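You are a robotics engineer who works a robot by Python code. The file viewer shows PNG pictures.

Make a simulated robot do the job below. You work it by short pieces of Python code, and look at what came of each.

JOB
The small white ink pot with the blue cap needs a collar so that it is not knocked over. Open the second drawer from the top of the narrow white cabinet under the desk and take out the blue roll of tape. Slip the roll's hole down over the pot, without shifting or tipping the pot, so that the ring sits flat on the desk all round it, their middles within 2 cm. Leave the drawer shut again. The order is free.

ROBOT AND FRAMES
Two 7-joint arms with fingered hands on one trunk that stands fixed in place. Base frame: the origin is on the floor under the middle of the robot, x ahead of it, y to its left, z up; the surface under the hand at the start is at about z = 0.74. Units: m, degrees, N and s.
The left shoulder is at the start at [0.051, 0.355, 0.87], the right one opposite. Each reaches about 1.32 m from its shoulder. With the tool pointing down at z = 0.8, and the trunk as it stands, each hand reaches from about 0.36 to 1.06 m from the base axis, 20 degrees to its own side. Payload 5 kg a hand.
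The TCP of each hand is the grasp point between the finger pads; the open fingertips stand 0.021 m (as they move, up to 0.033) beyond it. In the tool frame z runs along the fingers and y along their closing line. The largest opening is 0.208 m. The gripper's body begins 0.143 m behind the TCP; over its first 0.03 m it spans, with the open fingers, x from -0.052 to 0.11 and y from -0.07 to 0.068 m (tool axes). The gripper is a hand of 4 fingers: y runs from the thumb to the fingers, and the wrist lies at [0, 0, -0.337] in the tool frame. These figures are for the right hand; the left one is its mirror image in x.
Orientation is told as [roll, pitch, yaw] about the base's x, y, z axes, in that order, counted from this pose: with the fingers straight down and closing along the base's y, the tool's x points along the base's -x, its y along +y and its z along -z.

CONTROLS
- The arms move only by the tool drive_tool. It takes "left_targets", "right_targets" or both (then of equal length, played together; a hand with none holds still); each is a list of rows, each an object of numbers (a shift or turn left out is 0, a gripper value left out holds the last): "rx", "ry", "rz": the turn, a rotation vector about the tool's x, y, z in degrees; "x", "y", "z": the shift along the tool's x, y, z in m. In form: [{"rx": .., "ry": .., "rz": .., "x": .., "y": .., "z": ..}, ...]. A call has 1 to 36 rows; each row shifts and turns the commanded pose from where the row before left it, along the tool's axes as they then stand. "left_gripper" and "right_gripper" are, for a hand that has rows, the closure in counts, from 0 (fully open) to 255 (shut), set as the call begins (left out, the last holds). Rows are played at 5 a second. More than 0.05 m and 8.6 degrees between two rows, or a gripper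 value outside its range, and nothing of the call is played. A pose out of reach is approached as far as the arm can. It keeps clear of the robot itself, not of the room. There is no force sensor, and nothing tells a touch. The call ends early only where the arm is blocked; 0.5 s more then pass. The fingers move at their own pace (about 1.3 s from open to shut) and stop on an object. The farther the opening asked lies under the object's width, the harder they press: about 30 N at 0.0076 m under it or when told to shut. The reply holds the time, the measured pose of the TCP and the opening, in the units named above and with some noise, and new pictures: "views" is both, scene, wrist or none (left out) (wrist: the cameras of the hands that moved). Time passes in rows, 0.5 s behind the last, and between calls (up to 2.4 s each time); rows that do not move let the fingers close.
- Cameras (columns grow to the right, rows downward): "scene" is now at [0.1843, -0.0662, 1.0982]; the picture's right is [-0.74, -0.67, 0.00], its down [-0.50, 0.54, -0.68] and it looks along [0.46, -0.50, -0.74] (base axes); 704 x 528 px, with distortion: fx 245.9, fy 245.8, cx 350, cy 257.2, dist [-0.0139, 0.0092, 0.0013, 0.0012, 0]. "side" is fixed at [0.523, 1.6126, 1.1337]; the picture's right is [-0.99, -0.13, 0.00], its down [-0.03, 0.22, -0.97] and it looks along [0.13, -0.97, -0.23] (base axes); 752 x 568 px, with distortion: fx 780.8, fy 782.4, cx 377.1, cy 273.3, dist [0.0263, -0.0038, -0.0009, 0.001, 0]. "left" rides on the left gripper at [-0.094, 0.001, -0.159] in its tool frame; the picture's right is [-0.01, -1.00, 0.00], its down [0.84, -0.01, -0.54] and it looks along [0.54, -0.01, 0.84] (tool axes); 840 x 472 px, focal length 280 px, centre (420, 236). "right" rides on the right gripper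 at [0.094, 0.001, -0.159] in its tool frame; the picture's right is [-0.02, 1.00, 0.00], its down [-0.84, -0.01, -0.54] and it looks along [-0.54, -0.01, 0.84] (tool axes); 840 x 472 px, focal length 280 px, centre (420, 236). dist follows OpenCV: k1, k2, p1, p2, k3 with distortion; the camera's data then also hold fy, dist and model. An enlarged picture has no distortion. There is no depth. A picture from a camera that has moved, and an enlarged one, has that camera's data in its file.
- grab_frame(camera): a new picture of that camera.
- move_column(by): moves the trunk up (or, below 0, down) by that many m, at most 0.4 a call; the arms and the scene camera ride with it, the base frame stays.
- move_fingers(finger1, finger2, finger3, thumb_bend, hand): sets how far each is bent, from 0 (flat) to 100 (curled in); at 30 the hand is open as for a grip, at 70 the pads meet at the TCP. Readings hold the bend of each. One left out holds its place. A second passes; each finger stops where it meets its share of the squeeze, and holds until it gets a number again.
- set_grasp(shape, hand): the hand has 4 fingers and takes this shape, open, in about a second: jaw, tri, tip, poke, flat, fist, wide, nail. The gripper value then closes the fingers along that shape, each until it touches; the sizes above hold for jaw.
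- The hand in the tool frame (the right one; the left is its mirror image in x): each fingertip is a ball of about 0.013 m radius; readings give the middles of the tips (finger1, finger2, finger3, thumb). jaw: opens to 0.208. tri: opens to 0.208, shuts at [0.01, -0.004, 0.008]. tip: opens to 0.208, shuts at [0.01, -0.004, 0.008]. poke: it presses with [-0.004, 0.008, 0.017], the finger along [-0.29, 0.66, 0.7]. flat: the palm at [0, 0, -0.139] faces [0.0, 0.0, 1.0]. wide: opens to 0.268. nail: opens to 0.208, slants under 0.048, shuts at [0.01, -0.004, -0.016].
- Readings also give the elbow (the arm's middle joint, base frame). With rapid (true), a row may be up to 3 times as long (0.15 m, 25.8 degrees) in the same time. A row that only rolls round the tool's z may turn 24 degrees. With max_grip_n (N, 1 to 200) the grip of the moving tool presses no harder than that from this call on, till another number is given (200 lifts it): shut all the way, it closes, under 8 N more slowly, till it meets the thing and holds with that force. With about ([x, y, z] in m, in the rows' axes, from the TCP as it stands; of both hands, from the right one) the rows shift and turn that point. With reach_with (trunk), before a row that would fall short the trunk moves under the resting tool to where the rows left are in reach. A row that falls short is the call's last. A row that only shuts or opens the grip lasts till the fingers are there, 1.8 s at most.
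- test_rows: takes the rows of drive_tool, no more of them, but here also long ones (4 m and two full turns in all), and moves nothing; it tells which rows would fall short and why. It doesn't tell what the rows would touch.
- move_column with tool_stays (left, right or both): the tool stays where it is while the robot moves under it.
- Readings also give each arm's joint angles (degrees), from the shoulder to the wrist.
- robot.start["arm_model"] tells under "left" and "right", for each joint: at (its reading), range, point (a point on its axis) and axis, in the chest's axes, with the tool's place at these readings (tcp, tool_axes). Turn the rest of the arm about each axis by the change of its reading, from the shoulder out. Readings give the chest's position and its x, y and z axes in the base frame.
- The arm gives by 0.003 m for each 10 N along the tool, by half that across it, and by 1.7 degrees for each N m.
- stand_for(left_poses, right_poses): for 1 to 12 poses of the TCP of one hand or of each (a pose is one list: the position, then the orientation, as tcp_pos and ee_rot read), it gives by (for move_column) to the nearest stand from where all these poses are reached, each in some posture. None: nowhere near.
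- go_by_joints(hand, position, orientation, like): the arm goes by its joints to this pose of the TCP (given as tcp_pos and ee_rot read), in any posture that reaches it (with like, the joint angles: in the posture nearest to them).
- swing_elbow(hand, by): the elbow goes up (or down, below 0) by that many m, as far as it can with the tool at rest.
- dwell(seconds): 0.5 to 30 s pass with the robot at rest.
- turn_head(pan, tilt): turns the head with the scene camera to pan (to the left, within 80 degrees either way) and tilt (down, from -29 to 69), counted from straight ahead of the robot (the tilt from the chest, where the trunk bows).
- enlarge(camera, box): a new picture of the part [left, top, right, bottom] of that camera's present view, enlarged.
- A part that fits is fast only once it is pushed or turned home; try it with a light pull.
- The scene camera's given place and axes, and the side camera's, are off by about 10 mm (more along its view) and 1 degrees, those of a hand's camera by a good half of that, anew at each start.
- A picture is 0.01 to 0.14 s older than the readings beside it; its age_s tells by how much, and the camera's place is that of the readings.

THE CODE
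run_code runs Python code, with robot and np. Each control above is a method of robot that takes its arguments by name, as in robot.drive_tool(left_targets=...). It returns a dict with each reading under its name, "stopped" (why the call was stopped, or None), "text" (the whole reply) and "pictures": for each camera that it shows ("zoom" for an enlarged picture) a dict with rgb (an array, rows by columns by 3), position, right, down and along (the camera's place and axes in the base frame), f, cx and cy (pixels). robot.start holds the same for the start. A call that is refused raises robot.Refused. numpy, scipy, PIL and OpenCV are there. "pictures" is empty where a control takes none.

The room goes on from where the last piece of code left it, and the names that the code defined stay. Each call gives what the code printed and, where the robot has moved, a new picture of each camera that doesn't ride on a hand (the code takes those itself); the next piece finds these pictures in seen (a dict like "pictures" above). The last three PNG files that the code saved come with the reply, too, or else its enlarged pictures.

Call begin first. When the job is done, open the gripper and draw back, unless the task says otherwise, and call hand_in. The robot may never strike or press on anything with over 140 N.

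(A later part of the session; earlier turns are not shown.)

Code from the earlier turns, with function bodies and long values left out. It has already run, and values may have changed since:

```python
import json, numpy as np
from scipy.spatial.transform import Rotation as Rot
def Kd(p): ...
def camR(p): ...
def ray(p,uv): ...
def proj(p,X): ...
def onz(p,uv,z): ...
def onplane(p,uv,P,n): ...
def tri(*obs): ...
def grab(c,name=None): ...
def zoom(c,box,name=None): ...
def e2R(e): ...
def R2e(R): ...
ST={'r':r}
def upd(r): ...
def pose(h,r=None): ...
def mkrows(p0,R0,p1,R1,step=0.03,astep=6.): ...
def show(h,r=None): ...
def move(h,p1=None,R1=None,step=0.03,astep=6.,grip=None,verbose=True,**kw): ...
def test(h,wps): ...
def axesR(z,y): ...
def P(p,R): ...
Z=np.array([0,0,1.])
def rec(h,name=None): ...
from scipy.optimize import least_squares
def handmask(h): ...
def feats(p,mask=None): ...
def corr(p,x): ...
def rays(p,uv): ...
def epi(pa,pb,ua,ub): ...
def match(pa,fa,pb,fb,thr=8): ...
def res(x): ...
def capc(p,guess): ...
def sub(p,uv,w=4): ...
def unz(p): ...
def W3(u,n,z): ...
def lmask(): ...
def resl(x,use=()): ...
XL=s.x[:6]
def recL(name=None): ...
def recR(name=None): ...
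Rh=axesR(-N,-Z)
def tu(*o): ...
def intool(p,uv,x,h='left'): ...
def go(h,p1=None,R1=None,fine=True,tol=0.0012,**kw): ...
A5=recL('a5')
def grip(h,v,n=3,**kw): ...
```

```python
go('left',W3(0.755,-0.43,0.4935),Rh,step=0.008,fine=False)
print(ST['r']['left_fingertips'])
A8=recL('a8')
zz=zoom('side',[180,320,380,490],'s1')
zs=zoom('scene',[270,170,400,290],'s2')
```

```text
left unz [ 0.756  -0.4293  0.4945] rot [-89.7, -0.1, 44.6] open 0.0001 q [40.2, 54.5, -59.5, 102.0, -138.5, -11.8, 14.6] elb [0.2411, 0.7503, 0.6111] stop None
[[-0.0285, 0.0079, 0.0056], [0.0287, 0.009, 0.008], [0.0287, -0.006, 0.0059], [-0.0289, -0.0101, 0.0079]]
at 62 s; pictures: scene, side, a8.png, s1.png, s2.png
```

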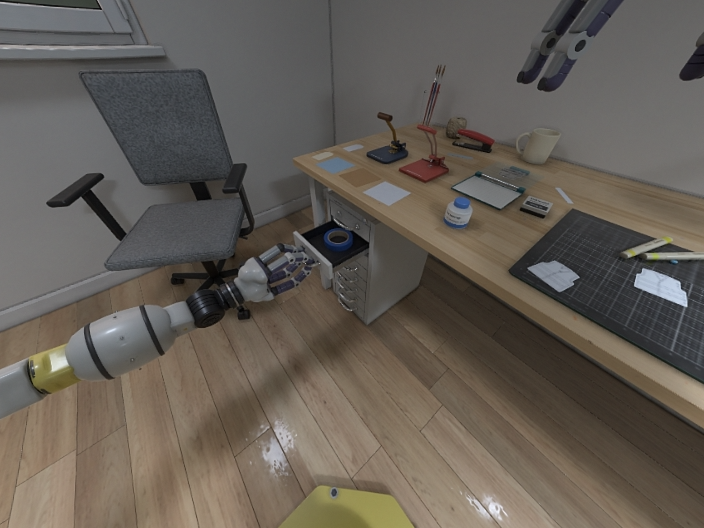

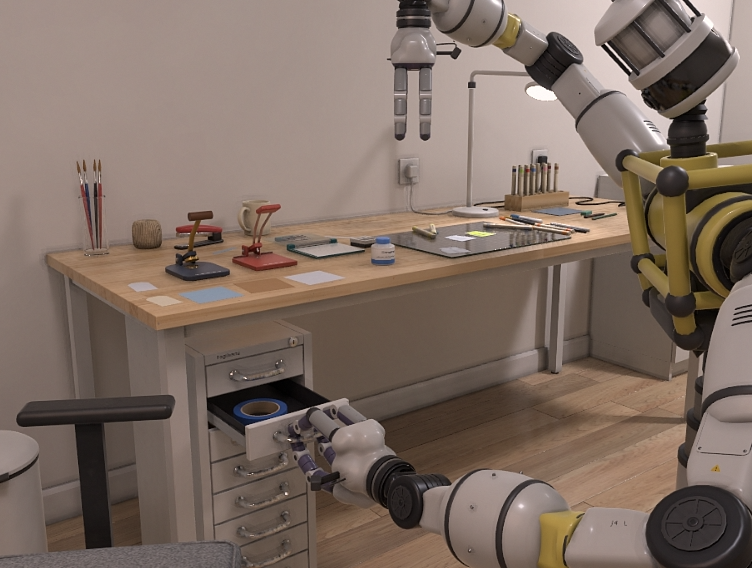

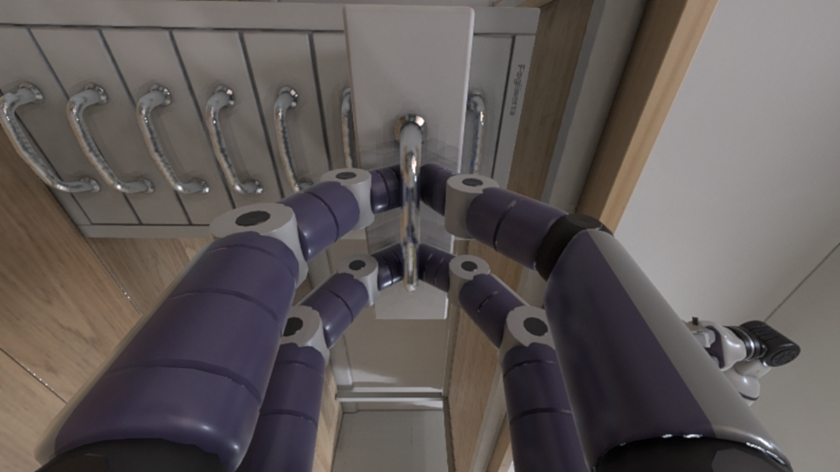

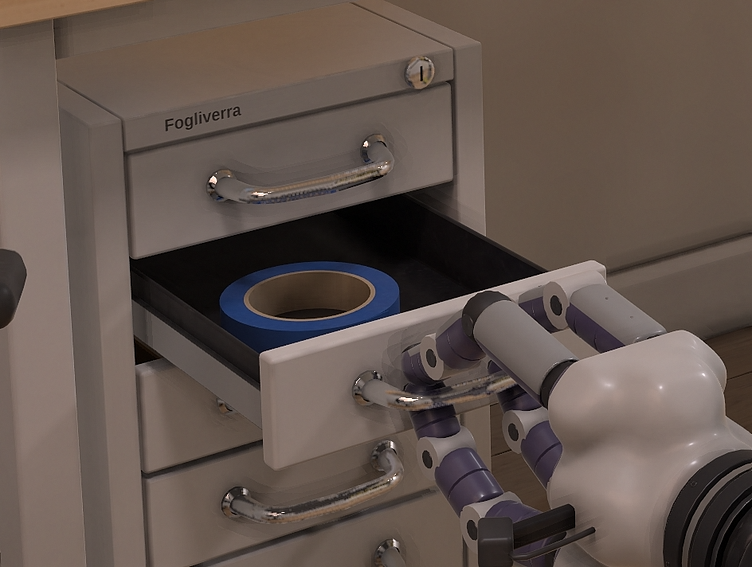

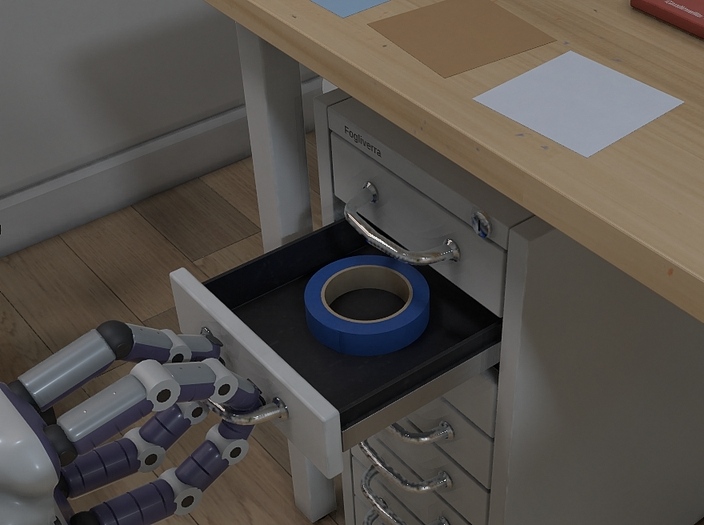

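```python
ref=np.array(ST['r']['left_fingertips'])
for n in (-0.41,-0.39,-0.375,-0.36,-0.35,-0.34,-0.33):
    st=go('left',W3(0.755,n,0.4935),Rh,step=0.005,fine=False)
    ft=np.array(ST['r']['left_fingertips']);pn=unz(ST['r']['left_tcp_pos'])[1]
    print(np.round(ft[:,1]-ref[:,1],4), round(n-pn,4))
    if st or np.abs(ft[:,1]-ref[:,1]).max()>0.004 or n-pn>0.003: break
A8=recL('a8')
zz=zoom('side',[180,320,380,490],'s1')
zs=zoom('scene',[250,170,400,300],'s2')
```

```text
left unz [ 0.7552 -0.4093  0.4942] rot [-89.7, -0.1, 44.7] open 0.0001 q [38.6, 56.4, -58.8, 103.4, -137.8, -12.7, 14.1] elb [0.2295, 0.7664, 0.6181] stop None
[0. 0. 0. 0.] -0.0007
left unz [ 0.7539 -0.3883  0.4929] rot [-90.3, 0.3, 44.9] open 0.0001 q [36.9, 58.4, -58.4, 104.6, -137.2, -14.6, 13.8] elb [0.2148, 0.77, 0.6251] stop None
[ 0.      0.0009 -0.0026  0.    ] -0.0017
left unz [ 0.7557 -0.3762  0.491 ] rot [-89.9, -0.1, 44.9] open 0.0001 q [36.1, 59.9, -58.1, 105.5, -136.9, -14.9, 13.4] elb [0.2028, 0.7815, 0.6331] stop None
[ 0.      0.0024 -0.0026  0.    ] 0.0012
left unz [ 0.7548 -0.3615  0.4935] rot [-89.6, 0.0, 45.0] open 0.0001 q [34.8, 61.2, -57.3, 106.7, -136.2, -15.3, 12.8] elb [0.1958, 0.7857, 0.6346] stop None
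[ 0.     -0.0002 -0.0009  0.    ] 0.0015
left unz [ 0.7555 -0.35    0.4939] rot [-90.5, -0.2, 44.6] open 0.0001 q [34.4, 62.5, -57.8, 106.8, -136.5, -17.4, 13.2] elb [0.1863, 0.7928, 0.648] stop None
[ 0.     -0.0002 -0.0009  0.    ] -0.0
left unz [ 0.7546 -0.3408  0.4946] rot [-89.9, 0.2, 45.0] open 0.0001 q [33.4, 63.6, -57.3, 107.7, -135.7, -17.4, 12.8] elb [0.182, 0.7976, 0.6498] stop None
[ 0.     -0.0002 -0.0009  0.    ] 0.0008
left unz [ 0.7545 -0.3303  0.4945] rot [-90.0, 0.0, 44.6] open 0.0001 q [33.3, 64.8, -57.8, 108.1, -135.9, -18.5, 13.2] elb [0.1754, 0.8015, 0.6575] stop None
[ 0.     -0.0002 -0.0009  0.    ] 0.0003
at 73 s; pictures: scene, side, a8.png, s1.png, s2.png
```

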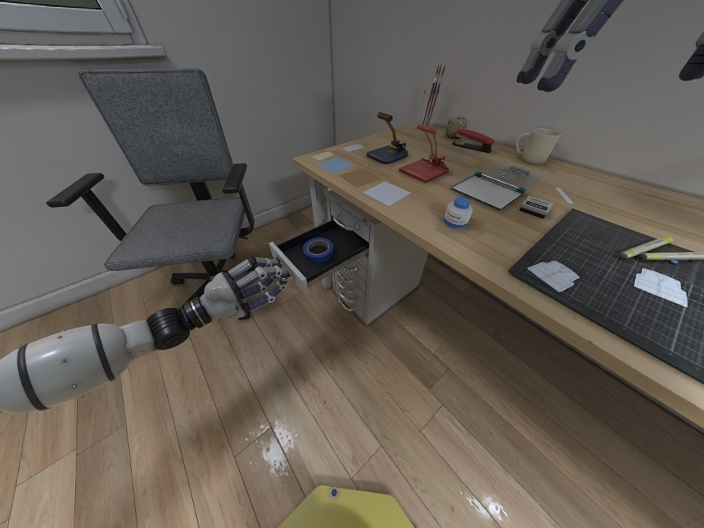

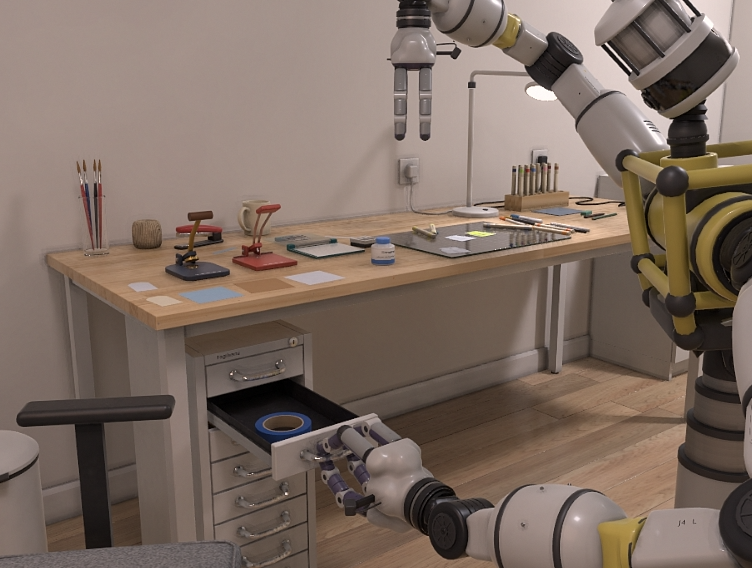

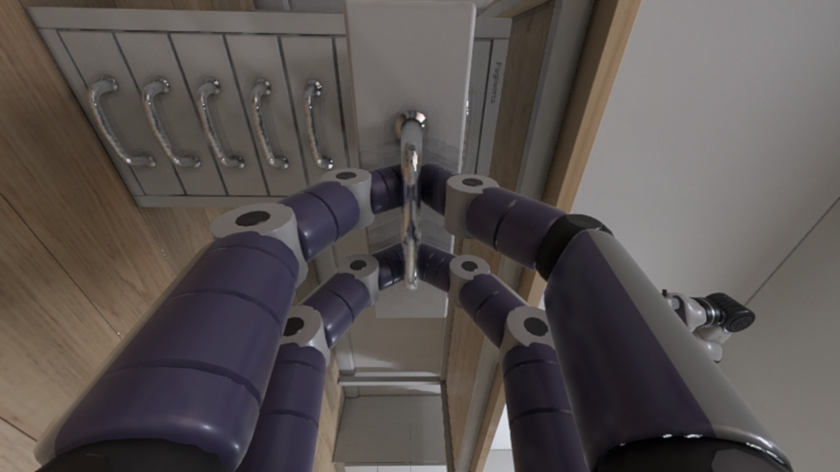

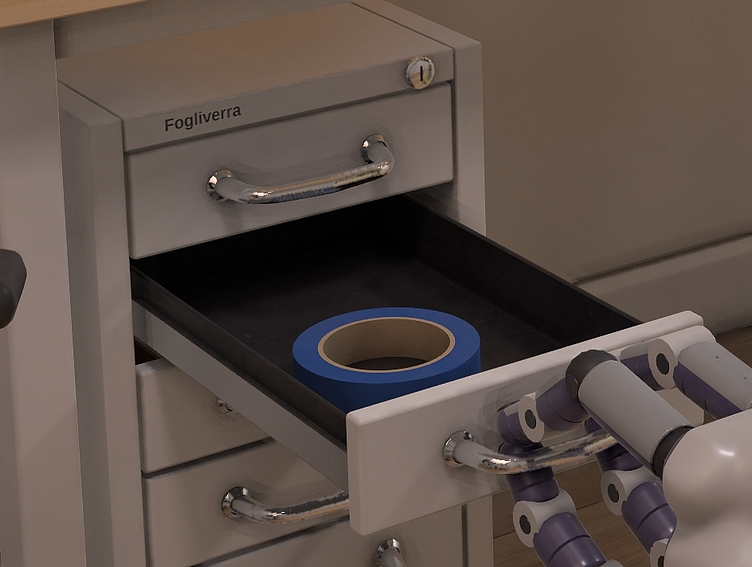

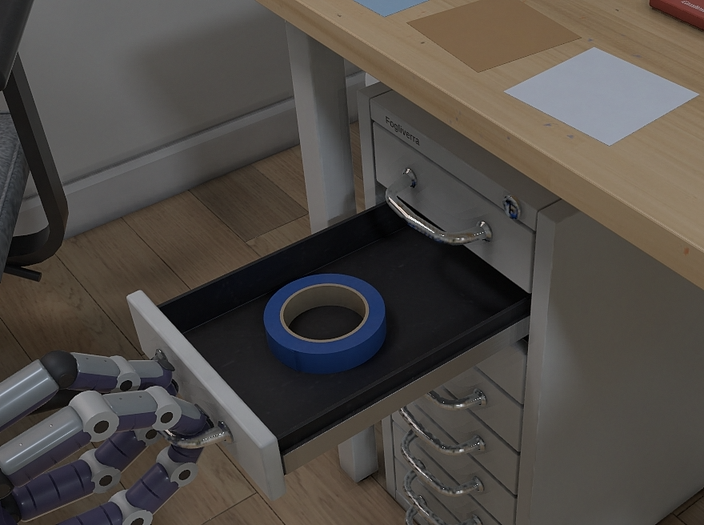

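```python
grip('left',222)
go('left',W3(0.755,-0.275,0.4935),Rh,step=0.008,fine=False)
A9=recL('a9')
# rough roll place, with offsets taken out by known handle mounts
for nm,a,b in [('h1L',(219,186),(409,178)),('h1R',(374,149),(485,231)),('roll',(386,343),(325,311))]:
    print(nm,tu((zz,a),(zs,b)))
for yaw in (134.8,-45.2,44.8,-135.2):
    Rd=e2R([0,0,yaw])
    print(yaw,test('left',[(W3(0.74,-0.28,0.66),Rh),(W3(0.75,-0.42,0.70),e2R([0,0,44.8])),(W3(0.75,-0.42,0.70),Rd),(W3(0.765,-0.478,0.60),Rd),(W3(0.765,-0.478,0.48),Rd),(W3(0.765,-0.46,0.88),Rd)]))
```

```text
open 0.0269 [[-0.0291, 0.026, 0.009], [0.0292, 0.0271, 0.0085], [0.0289, -0.0269, 0.0085], [-0.0295, -0.026, 0.0077]] [65.0, 65.0, 65.0, 65.0] [ 0.754  -0.3299  0.4946] [-89.9, 0.0, 44.4]
left unz [ 0.7549 -0.2748  0.4916] rot [-90.0, 0.0, 45.0] open 0.0269 q [28.8, 70.5, -56.9, 110.5, -133.7, -23.4, 11.6] elb [0.1437, 0.8263, 0.6933] stop None
h1L (array([ 0.8057, -0.6313,  0.548 ]), [0.0106, 0.0106])
h1R (array([ 0.6937, -0.632 ,  0.5488]), [0.0099, 0.0099])
roll (array([ 0.7652, -0.4974,  0.4794]), [0.0107, 0.0107])
134.8 every row is in reach
left fingertips at the last pose, as now bent (base frame): [[0.827, 0.216, 0.871], [0.867, 0.174, 0.871], [0.905, 0.212, 0.871], [0.864, 0.252, 0.872]]
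-45.2 every row is in reach
left fingertips at the last pose, as now bent (base frame): [[0.905, 0.211, 0.871], [0.865, 0.253, 0.871], [0.826, 0.215, 0.871], [0.868, 0.174, 0.872]]
44.8 every row is in reach
left fingertips at the last pose, as now bent (base frame): [[0.868, 0.252, 0.871], [0.826, 0.212, 0.871], [0.864, 0.174, 0.871], [0.905, 0.215, 0.872]]
-135.2 left hand would fall short: row 5, 6, 7 (row 5: joint 7 at its end (1 is at the shoulder); short by 0.107 m and 2.0 degrees; another posture of the arm reaches the last pose; with reach_with the robot looks for a place from which the rows are in reach)
left fingertips at the last pose, as now bent (base frame): [[0.863, 0.174, 0.871], [0.905, 0.214, 0.871], [0.867, 0.253, 0.871], [0.827, 0.211, 0.872]]
at 77 s; pictures: scene, side, a9.png
```

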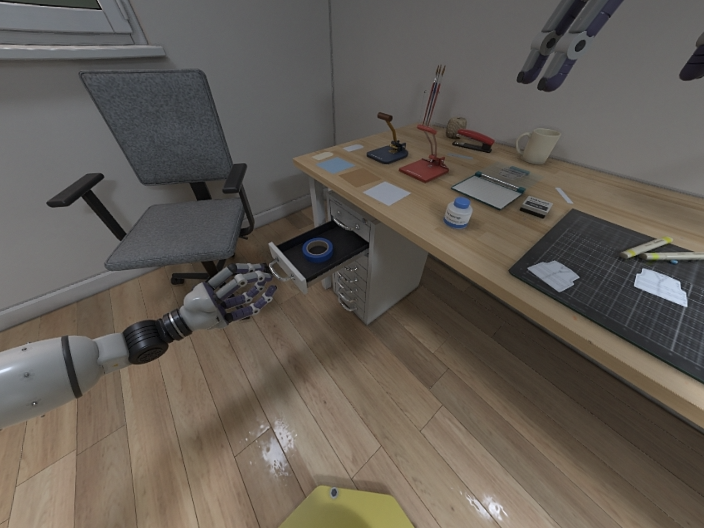

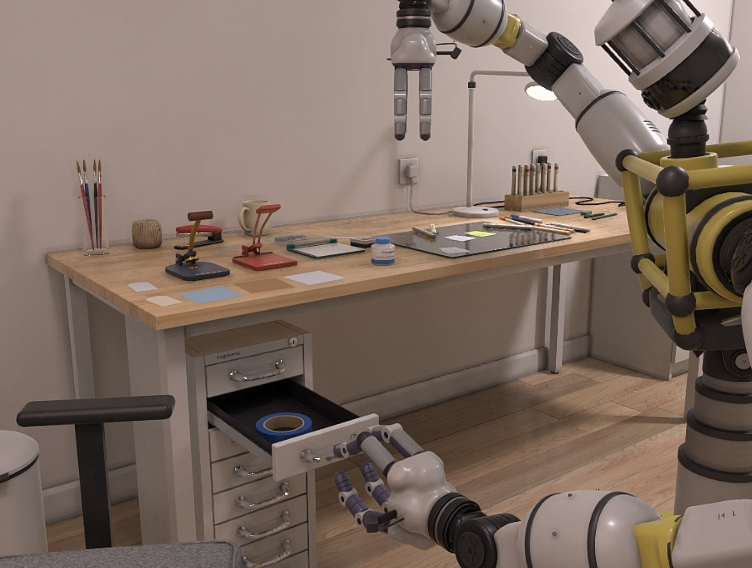

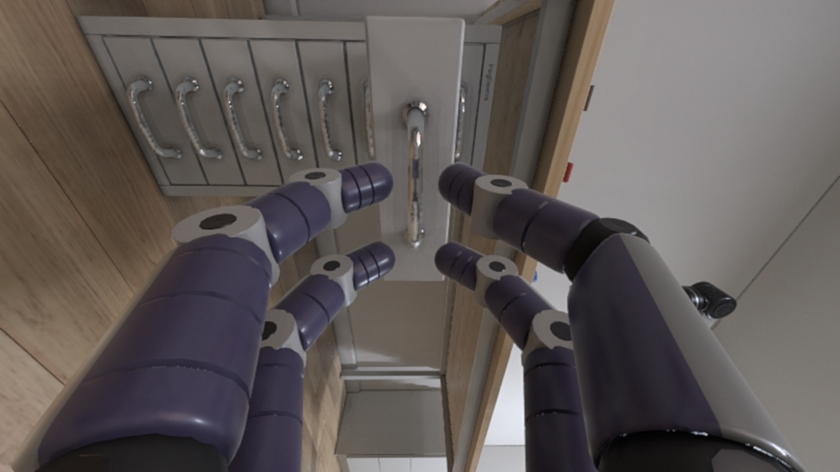

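```python
go('left',W3(0.745,-0.27,0.66),Rh,fine=False)
go('left',W3(0.75,-0.41,0.70),e2R([-20,0,44.8]),fine=False,grip=60)
C1=recL('c1')
Rg=e2R([0,0,134.8])
go('left',W3(0.765,-0.42,0.66),Rg,fine=False)
C2=recL('c2')
```

```text
left unz [ 0.7455 -0.2708  0.6618] rot [-90.2, 0.0, 44.8] open 0.0269 q [32.9, 80.5, -48.4, 124.1, -122.8, -13.6, 12.6] elb [0.1235, 0.8516, 0.7804] stop None
left unz [ 0.7517 -0.4068  0.6968] rot [-19.7, -0.1, 44.6] open 0.1547 q [128.9, 39.6, -118.6, 97.2, -68.4, 61.1, 4.7] elb [0.4098, 0.6546, 1.0751] stop None
left unz [ 0.7632 -0.4218  0.6612] rot [0.2, 0.2, 134.8] open 0.1547 q [126.8, 23.5, -124.8, 78.4, -57.9, 76.3, 87.3] elb [0.4784, 0.5307, 1.0875] stop None
at 89 s; pictures: scene, side, c1.png, c2.png
```

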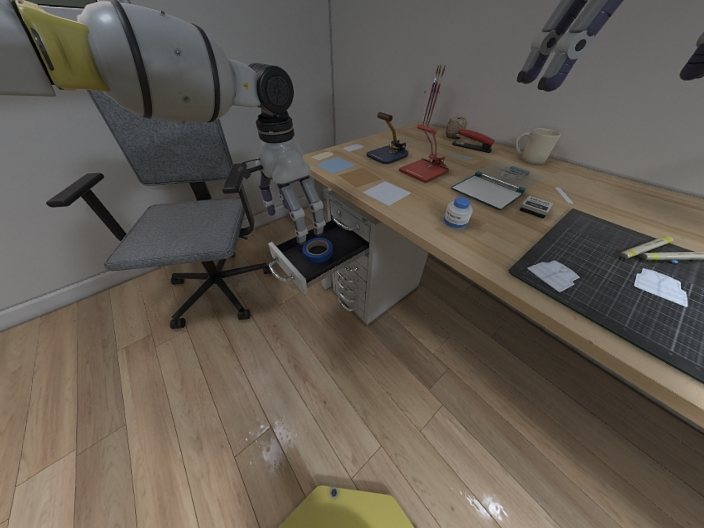

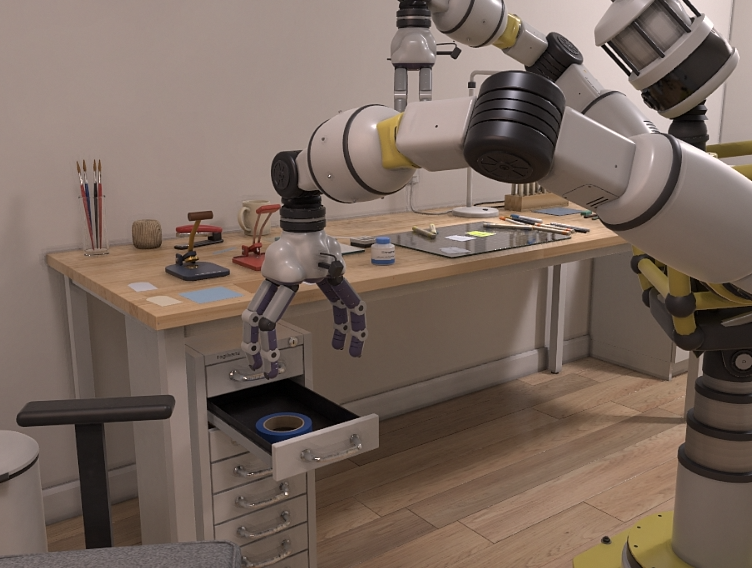

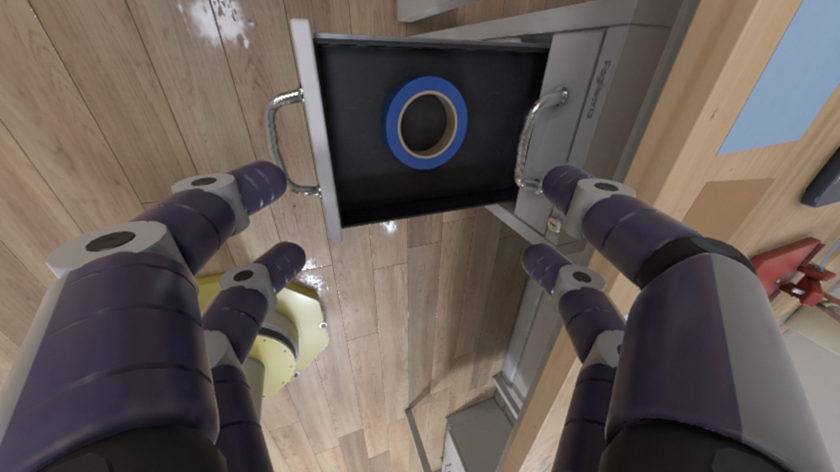

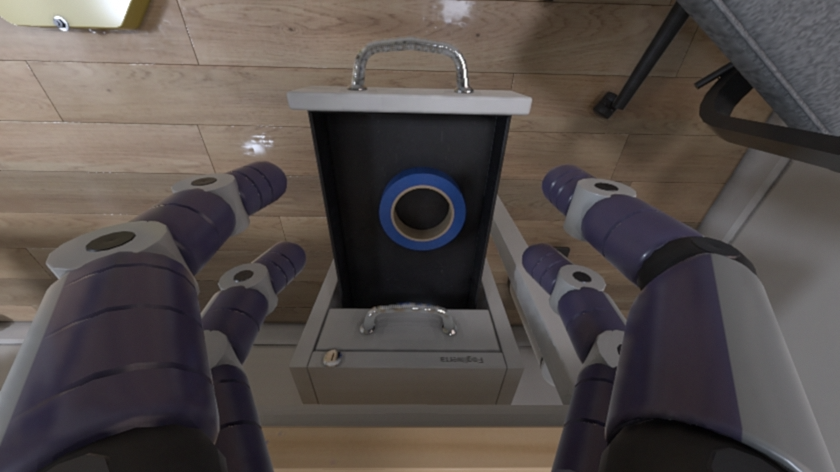

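```python
E1=corr(zoom('left',[300,100,540,320],'e1'),XL)
go('left',W3(0.72,-0.44,0.62),e2R([0,0,134.8]),fine=False)
C3=recL('c3')
E2=corr(zoom('left',[340,90,620,340],'e2'),XL)
```

```text
left unz [ 0.7213 -0.4395  0.6185] rot [0.1, 0.0, 135.0] open 0.1547 q [124.9, 21.0, -124.9, 81.3, -59.2, 72.6, 92.3] elb [0.4932, 0.5091, 1.079] stop None
at 91 s; pictures: scene, side, e1.png, c3.png, e2.png
```

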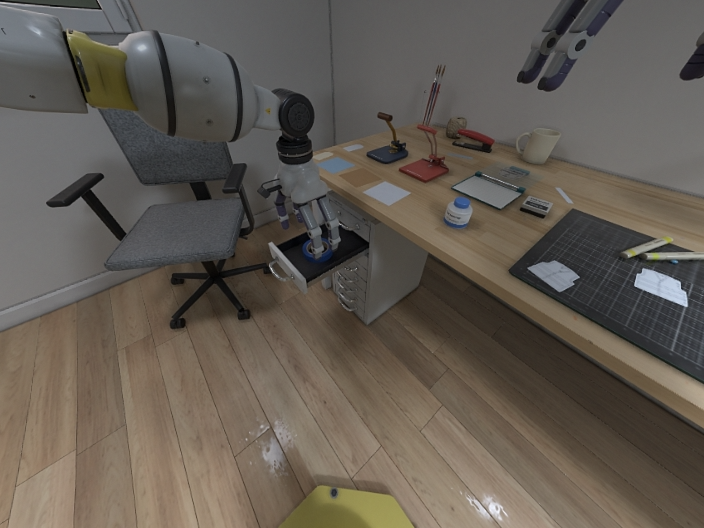

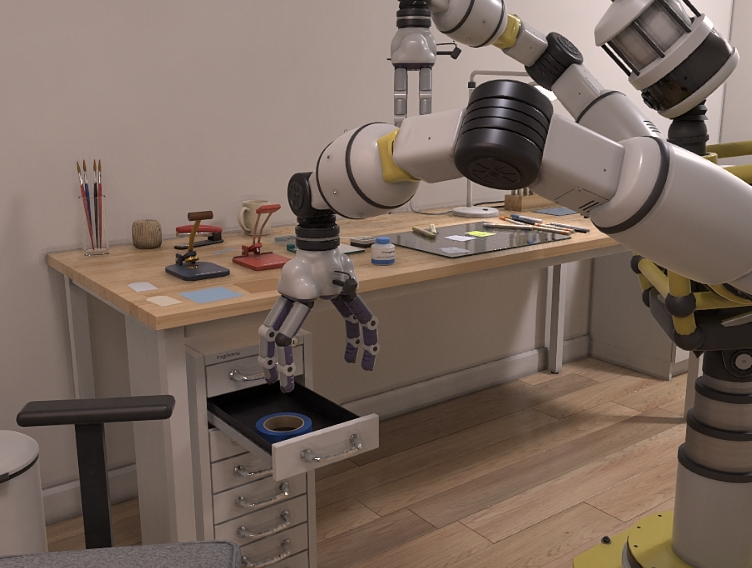

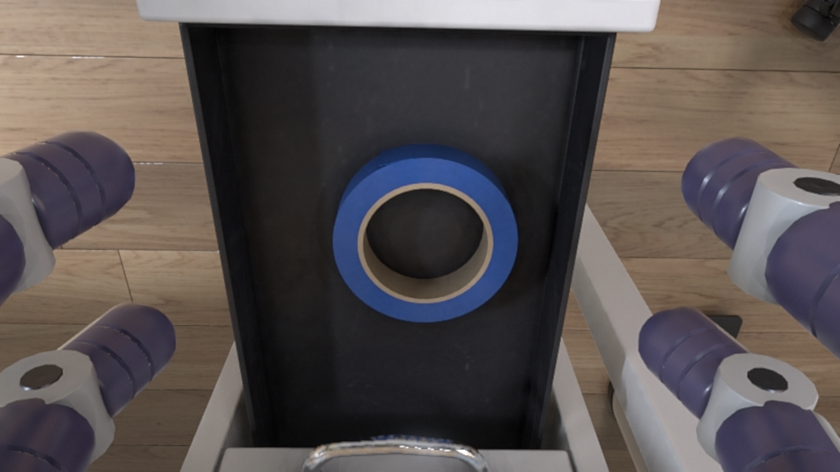

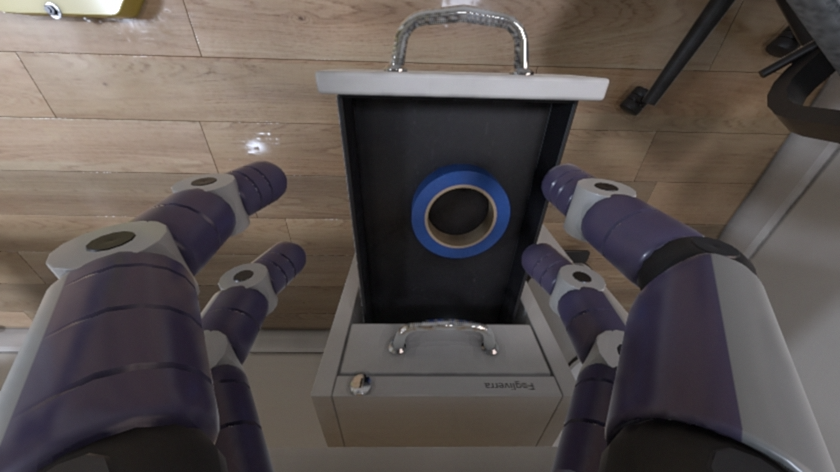

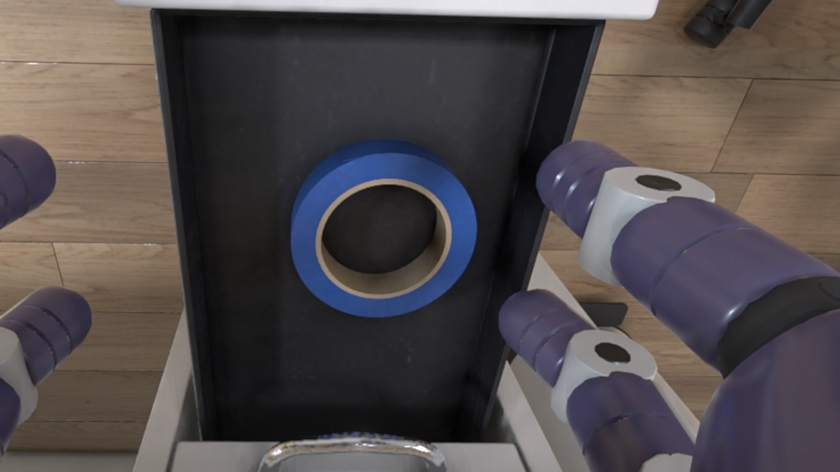

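```python
from scipy.ndimage import map_coordinates
def core_edge(p,c,r0=0.041,span=0.008,ex=None,n=72):
    # blue -> cardboard edge on the top face, searched along radii
    im=p['rgb'].astype(float);f=im[...,2]-im[...,0];out=[]
    ex=ex if ex is not None else np.eye(3)
    for a in np.linspace(0,2*np.pi,n,endpoint=False):
        d=ex[:,0]*np.cos(a)+ex[:,1]*np.sin(a);rr=np.linspace(r0-span,r0+span,81)
        uv=proj(p,c+rr[:,None]*d);v=map_coordinates(f,[uv[:,1],uv[:,0]],order=1)
        g=np.convolve(np.gradient(v),np.ones(5)/5,'same');k=np.argmax(g)
        if 3<k<77 and v[min(k+15,80)]>30 and v[max(k-10,0):k+1].min()<0: out.append(uv[k])
    return np.array(out)
def fit_ring(obs,c0,r0=0.041,fixr=False,tilt=False):
    def f(x):
        nrm=np.array([x[4],x[5],1.]) if tilt else Z;nrm=nrm/np.linalg.norm(nrm);e=[]
        for p,uv in obs:
            v=rays(p,uv);o=np.array(p['position']);X=o+v*(((x[:3]-o)@nrm)/(v@nrm))[:,None]
            e.append(np.linalg.norm(X-x[:3],axis=1)-(r0 if fixr else x[3]))
        return np.concatenate(e)
    s=least_squares(f,np.r_[c0,r0,0,0],loss='soft_l1',f_scale=0.0004,x_scale=0.001)
    return s.x,float(np.median(np.abs(s.fun)))
c0,_=tri((E1,(425,243)),(E2,(384,238)),(C1,(428,125)));print(unz(c0),_)
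obs=[(p,core_edge(p,c0)) for p in (E1,E2,C1,C2,C3)];print([len(o[1]) for o in obs])
x,e=fit_ring(obs,c0);RC=x[:3];RCORE=x[3];print(unz(RC),RCORE,e)
for uv in [(333,243),(518,243),(425,322),(364,243),(487,243),(425,189)]: print(uv,np.linalg.norm(onz(E1,uv,RC[2])-RC))
# thickness: bottom of the inner wall (far side) and of outer wall (near side)
for h in (0.018,0.022,0.024,0.026,0.03): print(h,np.linalg.norm((onz(E1,(425,278),RC[2]-h)-RC)[:2]),np.linalg.norm((onz(E1,(425,144),RC[2]-h)-RC)[:2]))
print('wall top +u',tu((E1,(615,34)),(E2,(604,22)),(C1,(316,35))),'-u',tu((E1,(180,23)),(E2,(151,9)),(C1,(341,228))))
for z in (0.505,0.51,0.515): print(z,unz(onz(E1,(583,200),z)),unz(onz(E2,(572,140),z)),unz(onz(C1,(430,40),z)),'|',unz(onz(E1,(216,240),z)),unz(onz(E2,(176,240),z)))
print('desk edge',unz(onz(C3,(420,470),0.74)),unz(onz(C2,(420,427),0.712)),unz(onz(C1,(700,120),0.74)))
```

```text
[ 0.7738 -0.5002  0.4869] [0.0008, 0.0017, 0.001]
[72, 72, 72, 72, 72]
[ 0.7728 -0.4999  0.4903] 0.04165365856164213 0.0005210598299394166
(333, 243) 0.05532236876131128
(518, 243) 0.058209528859126225
(425, 322) 0.0586413271601355
(364, 243) 0.03636204118962293
(487, 243) 0.0391281184568598
(425, 189) 0.03608936719200141
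0.018 0.035279915902034914 0.05686749587325734
0.022 0.03769351938179398 0.05552419375480426
0.024 0.03890032513935808 0.054852618458240535
0.026 0.04010713325300453 0.054181096174376636
0.03 0.04252075574611094 0.052838218729466625
wall top +u (array([ 0.8639, -0.376 ,  0.5027]), [0.0008, 0.0018, 0.0012]) -u (array([ 0.6541, -0.3723,  0.5068]), [0.0016, 0.0012, 0.0006])
0.505 [ 0.862  -0.4635  0.505 ] [ 0.8633 -0.4298  0.505 ] [ 0.8631 -0.4934  0.505 ] | [ 0.6518 -0.4906  0.505 ] [ 0.6505 -0.4909  0.505 ]
0.51 [ 0.8604 -0.4613  0.51  ] [ 0.8606 -0.4283  0.51  ] [ 0.8628 -0.4914  0.51  ] | [ 0.6536 -0.488   0.51  ] [ 0.6518 -0.4882  0.51  ]
0.515 [ 0.8589 -0.4591  0.515 ] [ 0.858  -0.4267  0.515 ] [ 0.8625 -0.4893  0.515 ] | [ 0.6554 -0.4853  0.515 ] [ 0.653  -0.4855  0.515 ]
desk edge [ 0.722  -0.4516  0.74  ] [ 0.7694 -0.5721  0.712 ] [ 0.8175 -0.5656  0.74  ]
at 91 s; pictures: none, as the robot has not moved
```

```python
def toolpt(p,ps_,uv,x):
    p0,R0=ps_;X=onplane(p,uv,p0+R0[:,0]*x,R0[:,0]);return R0.T@(X-p0)
grip('left',120)
G1=recL('g1');pg=pose('left')
zg=zoom('side',[240,270,400,400],'s1')
for nm,uv,x in [('tip',(224,183),-0.029),('dip',(181,183),-0.043),('pip',(122,239),-0.045),('fardip',(225,277),0.015),('fardip',(600,279),0.015),('dip',(645,188),-0.043)]:
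    print('open208',nm,toolpt(C3,pg,uv,x))
for nm,uv,x in [('dip',(204,182),-0.043),('pip',(110,241),-0.045),('fardip',(243,276),0.015),('fardip',(582,277),0.015),('dip',(605,187),-0.043)]:
    print('open155',nm,toolpt(C3,pg,uv,x))
```

```text
open 0.1097 [[-0.0291, 0.0685, 0.0082], [0.0288, 0.0675, 0.0083], [0.0294, -0.0663, 0.0098], [-0.029, -0.0679, 0.0081]] [49.0, 49.0, 49.0, 49.0] [ 0.7212 -0.4394  0.6185] [0.1, 0.0, 135.0]
open208 tip [-0.029   0.1183  0.0085]
open208 dip [-0.043   0.1135 -0.027 ]
open208 pip [-0.045   0.0945 -0.0796]
open208 fardip [ 0.015   0.1127 -0.0278]
open208 fardip [ 0.015  -0.1095 -0.0297]
open208 dip [-0.043  -0.1109 -0.0297]
open155 dip [-0.043   0.1035 -0.0255]
open155 pip [-0.045   0.0972 -0.0808]
open155 fardip [ 0.015   0.1027 -0.0269]
open155 fardip [ 0.015  -0.0995 -0.0279]
open155 dip [-0.043  -0.0917 -0.0287]
at 93 s; pictures: scene, side, g1.png, s1.png
```

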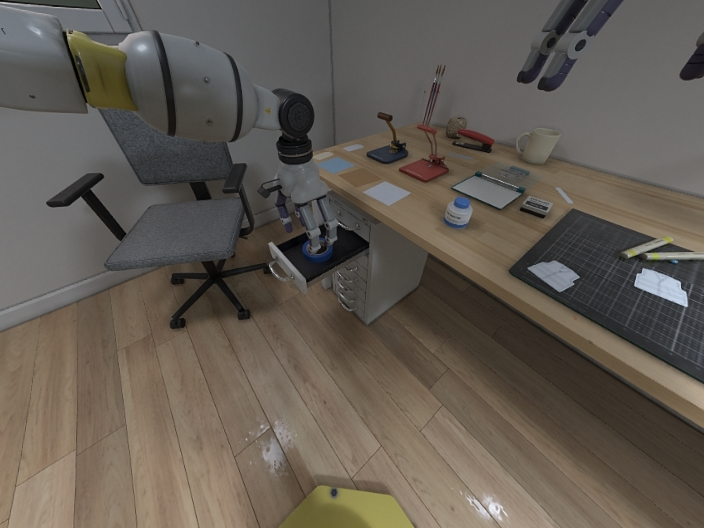

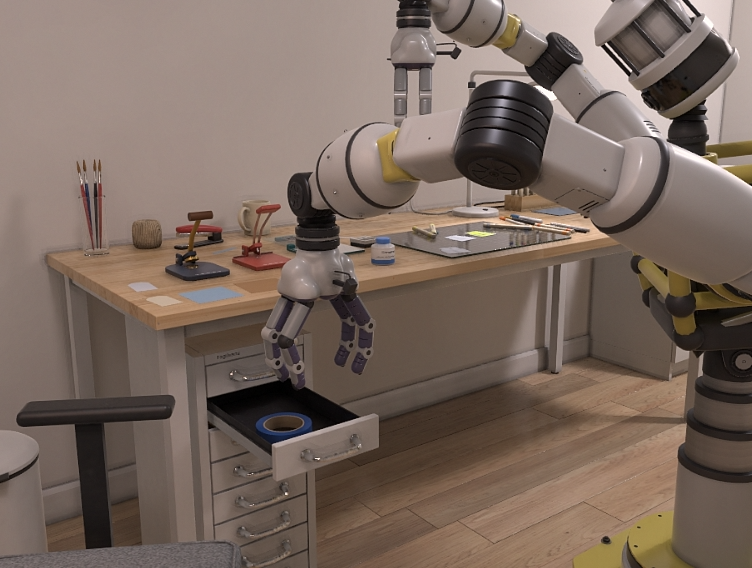

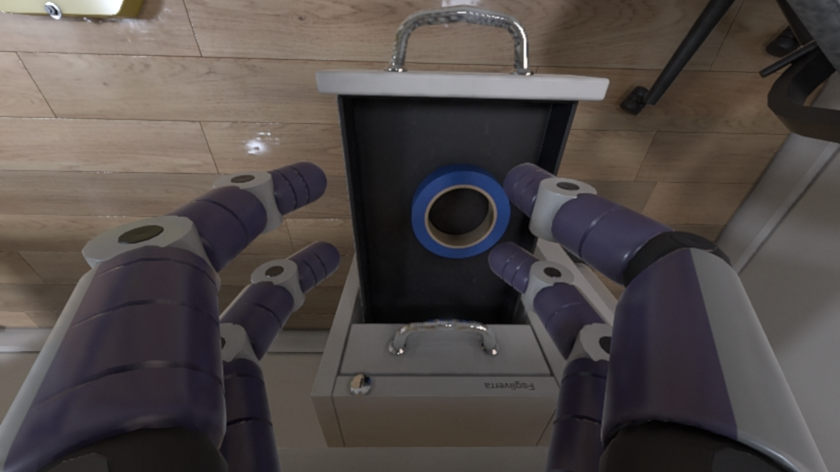

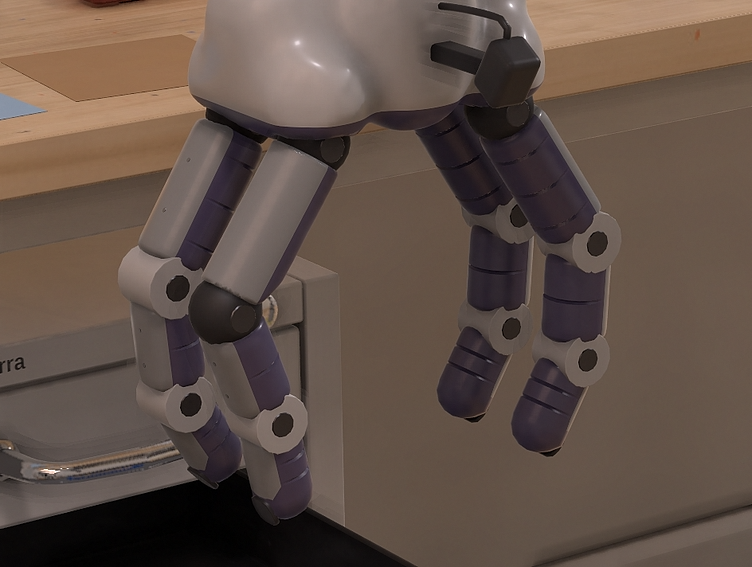

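```python
grip('left',0)
go('left',W3(0.724,-0.465,0.60),Rg,fine=False)
go('left',W3(0.724,-0.468,0.535),Rg,step=0.015,fine=False)
go('left',W3(0.724,-0.4995,0.522),Rg,step=0.008)
print(ST['r']['left_fingertips'])
G2=recL('g2')
zg=zoom('side',[200,230,400,480],'s1')
zs=zoom('scene',[250,130,400,300],'s2')
x,e=fit_ring([(G2,core_edge(G2,RC))],RC,r0=RCORE,fixr=True);print(unz(x[:3]),e)
```

```text
open 0.2068 [[-0.0292, 0.1172, 0.0089], [0.0289, 0.117, 0.0075], [0.0289, -0.117, 0.0079], [-0.0284, -0.1167, 0.0078]] [30.0, 30.0, 30.0, 31.0] [ 0.7212 -0.4394  0.6185] [0.1, 0.0, 135.0]
left unz [ 0.7248 -0.4661  0.6014] rot [-0.1, 0.1, 134.7] open 0.2068 q [122.5, 18.3, -124.7, 77.2, -59.5, 72.4, 91.4] elb [0.506, 0.4845, 1.0587] stop None
left unz [ 0.7233 -0.4656  0.5352] rot [-0.1, 0.1, 134.7] open 0.2068 q [119.0, 17.5, -127.0, 77.7, -61.2, 67.5, 92.3] elb [0.5192, 0.4819, 1.0373] stop None
left unz [ 0.7217 -0.4997  0.5216] rot [0.0, 0.0, 134.7] open 0.2068 q [116.2, 14.2, -126.1, 71.6, -60.6, 68.6, 90.5] elb [0.5292, 0.4536, 1.0139] stop None
[[-0.0292, 0.1172, 0.0089], [0.0289, 0.117, 0.0075], [0.0289, -0.117, 0.0079], [-0.0284, -0.1167, 0.0078]]
[ 0.774  -0.4991  0.4923] 6.131157482739888e-05
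at 102 s; pictures: scene, side, g2.png, s1.png, s2.png
```

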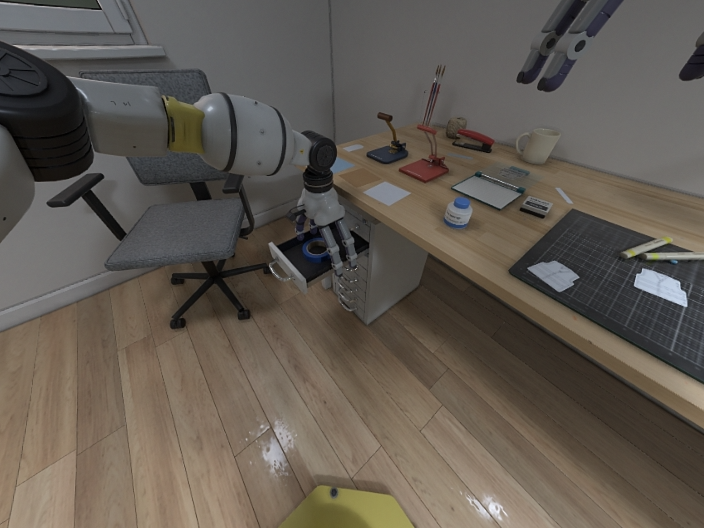

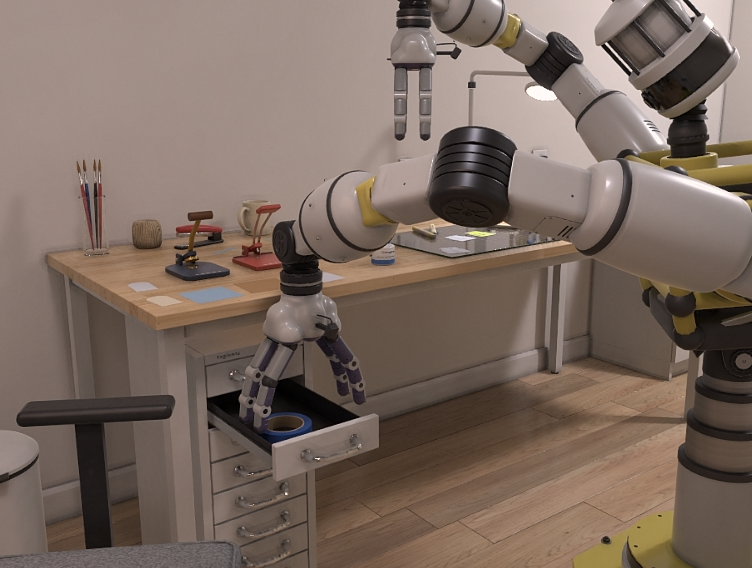

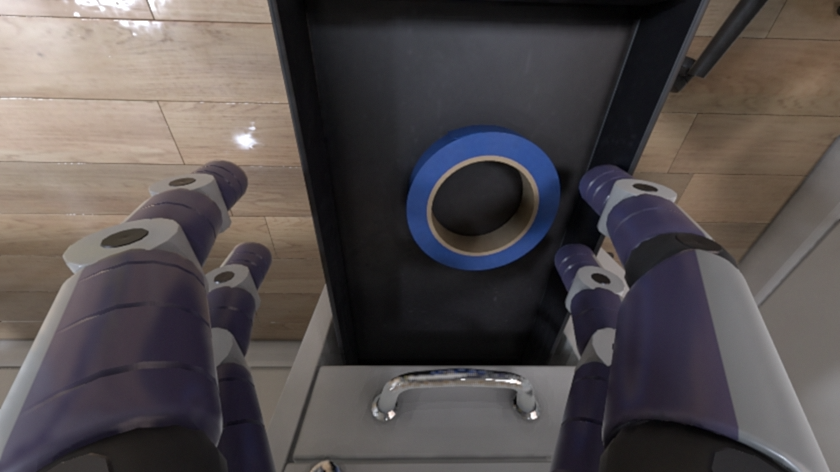

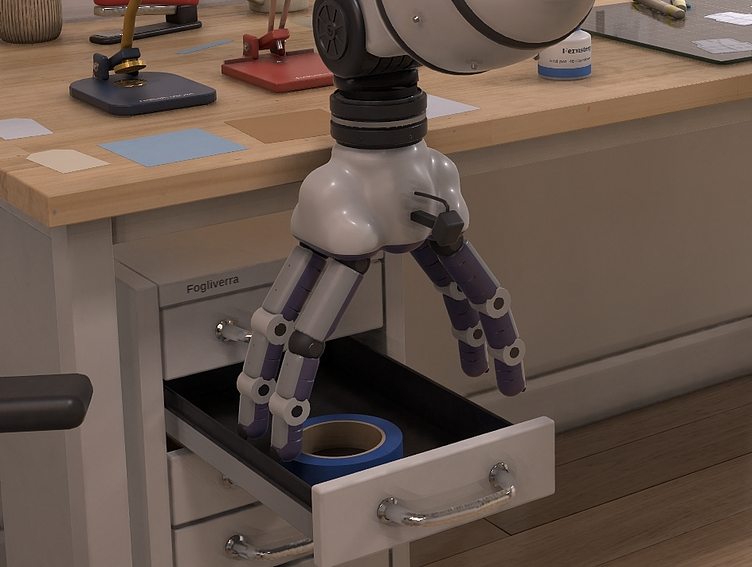

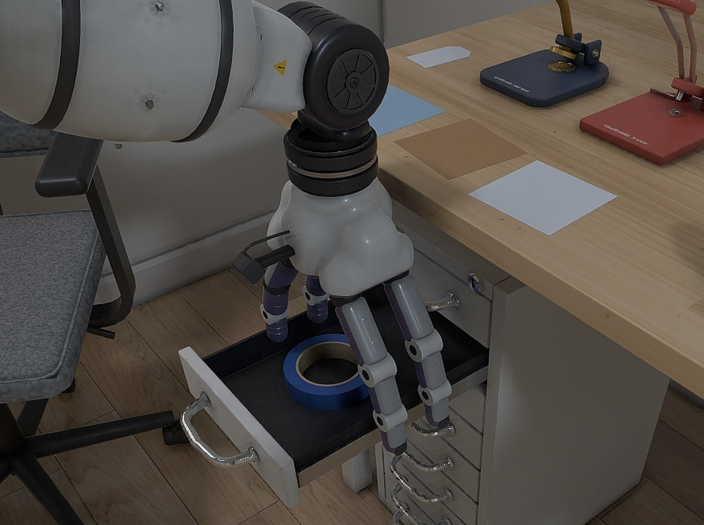

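```python
go('left',W3(0.7250,-0.4993,0.510),Rg,step=0.005,fine=False)
go('left',W3(0.7250,-0.4993,0.495),Rg,step=0.004,fine=False)
print(ST['r']['left_fingertips'])
G3=recL('g3')
x,e=fit_ring([(G3,core_edge(G3,RC))],RC,r0=RCORE,fixr=True);print(unz(x[:3]),e)
zg=zoom('side',[220,370,360,470],'s1')
```

```text
left unz [ 0.727  -0.4981  0.5114] rot [-0.1, -0.1, 135.3] open 0.2068 q [115.5, 14.2, -126.4, 71.4, -60.9, 68.0, 90.8] elb [0.5315, 0.4525, 1.009] stop None
left unz [ 0.7241 -0.499   0.4932] rot [0.1, 0.0, 134.8] open 0.2068 q [114.3, 13.9, -126.6, 71.2, -61.5, 67.1, 90.7] elb [0.5379, 0.4482, 1.0001] stop None
[[-0.0292, 0.1172, 0.0089], [0.0289, 0.117, 0.0075], [0.0289, -0.117, 0.0079], [-0.0284, -0.1167, 0.0078]]
[ 0.7743 -0.4985  0.4918] 5.492535563154585e-05
at 105 s; pictures: scene, side, g3.png, s1.png
```

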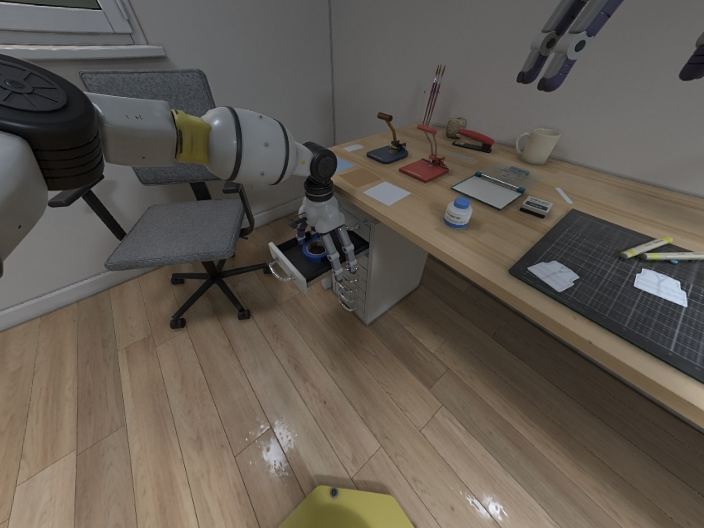

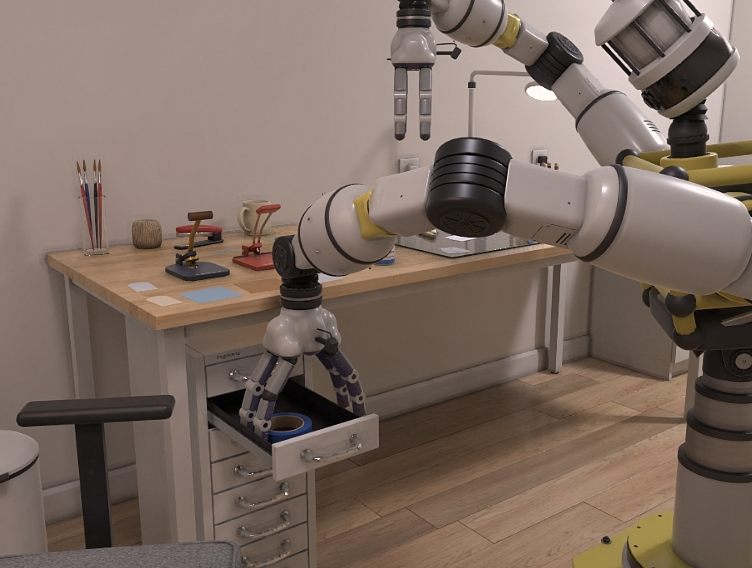

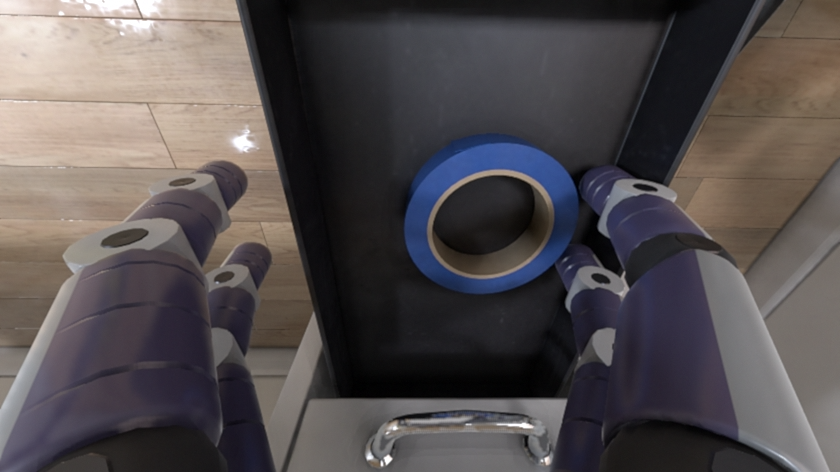

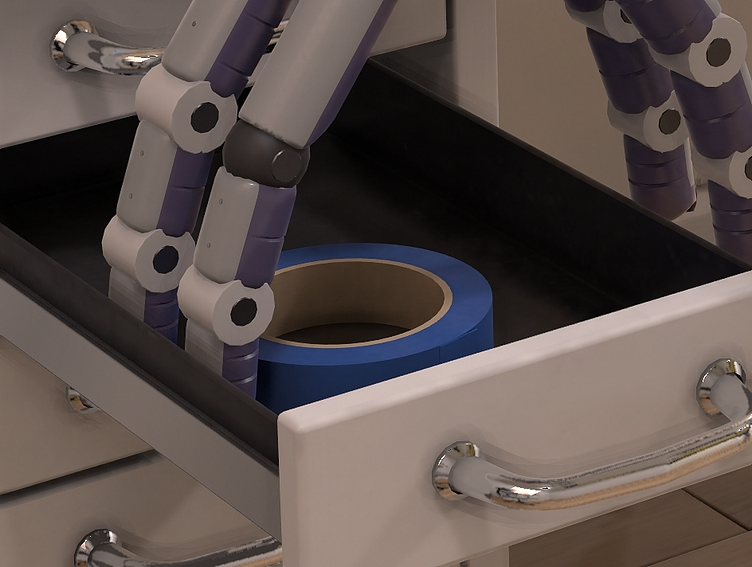

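```python
go('left',W3(0.7045,-0.495,0.4945),Rg,step=0.003,fine=False)
print(ST['r']['left_fingertips'])
G4=recL('g4')
c=W3(0.758,-0.495,0.491)
x,e=fit_ring([(G4,core_edge(G4,c))],c,r0=RCORE,fixr=True);print(unz(x[:3]),e);RC2=x[:3]
print([unz(onz(G3,uv,0.505)) for uv in [(255,80),(300,270),(735,60),(690,140)]])
```

```text
left unz [ 0.7062 -0.4962  0.4966] rot [0.1, 0.0, 134.8] open 0.2068 q [115.3, 14.0, -126.6, 74.0, -61.9, 66.5, 92.9] elb [0.5348, 0.4521, 1.006] stop None
[[-0.0292, 0.1172, 0.0089], [0.0289, 0.117, 0.0075], [0.0289, -0.117, 0.0079], [-0.0284, -0.1167, 0.0078]]
[ 0.7617 -0.4974  0.4923] 7.20643163286544e-05
[array([ 0.6526, -0.4124,  0.505 ]), array([ 0.6495, -0.5218,  0.505 ]), array([ 0.867 , -0.4018,  0.505 ]), array([ 0.8652, -0.4364,  0.505 ])]
at 107 s; pictures: scene, side, g4.png
```

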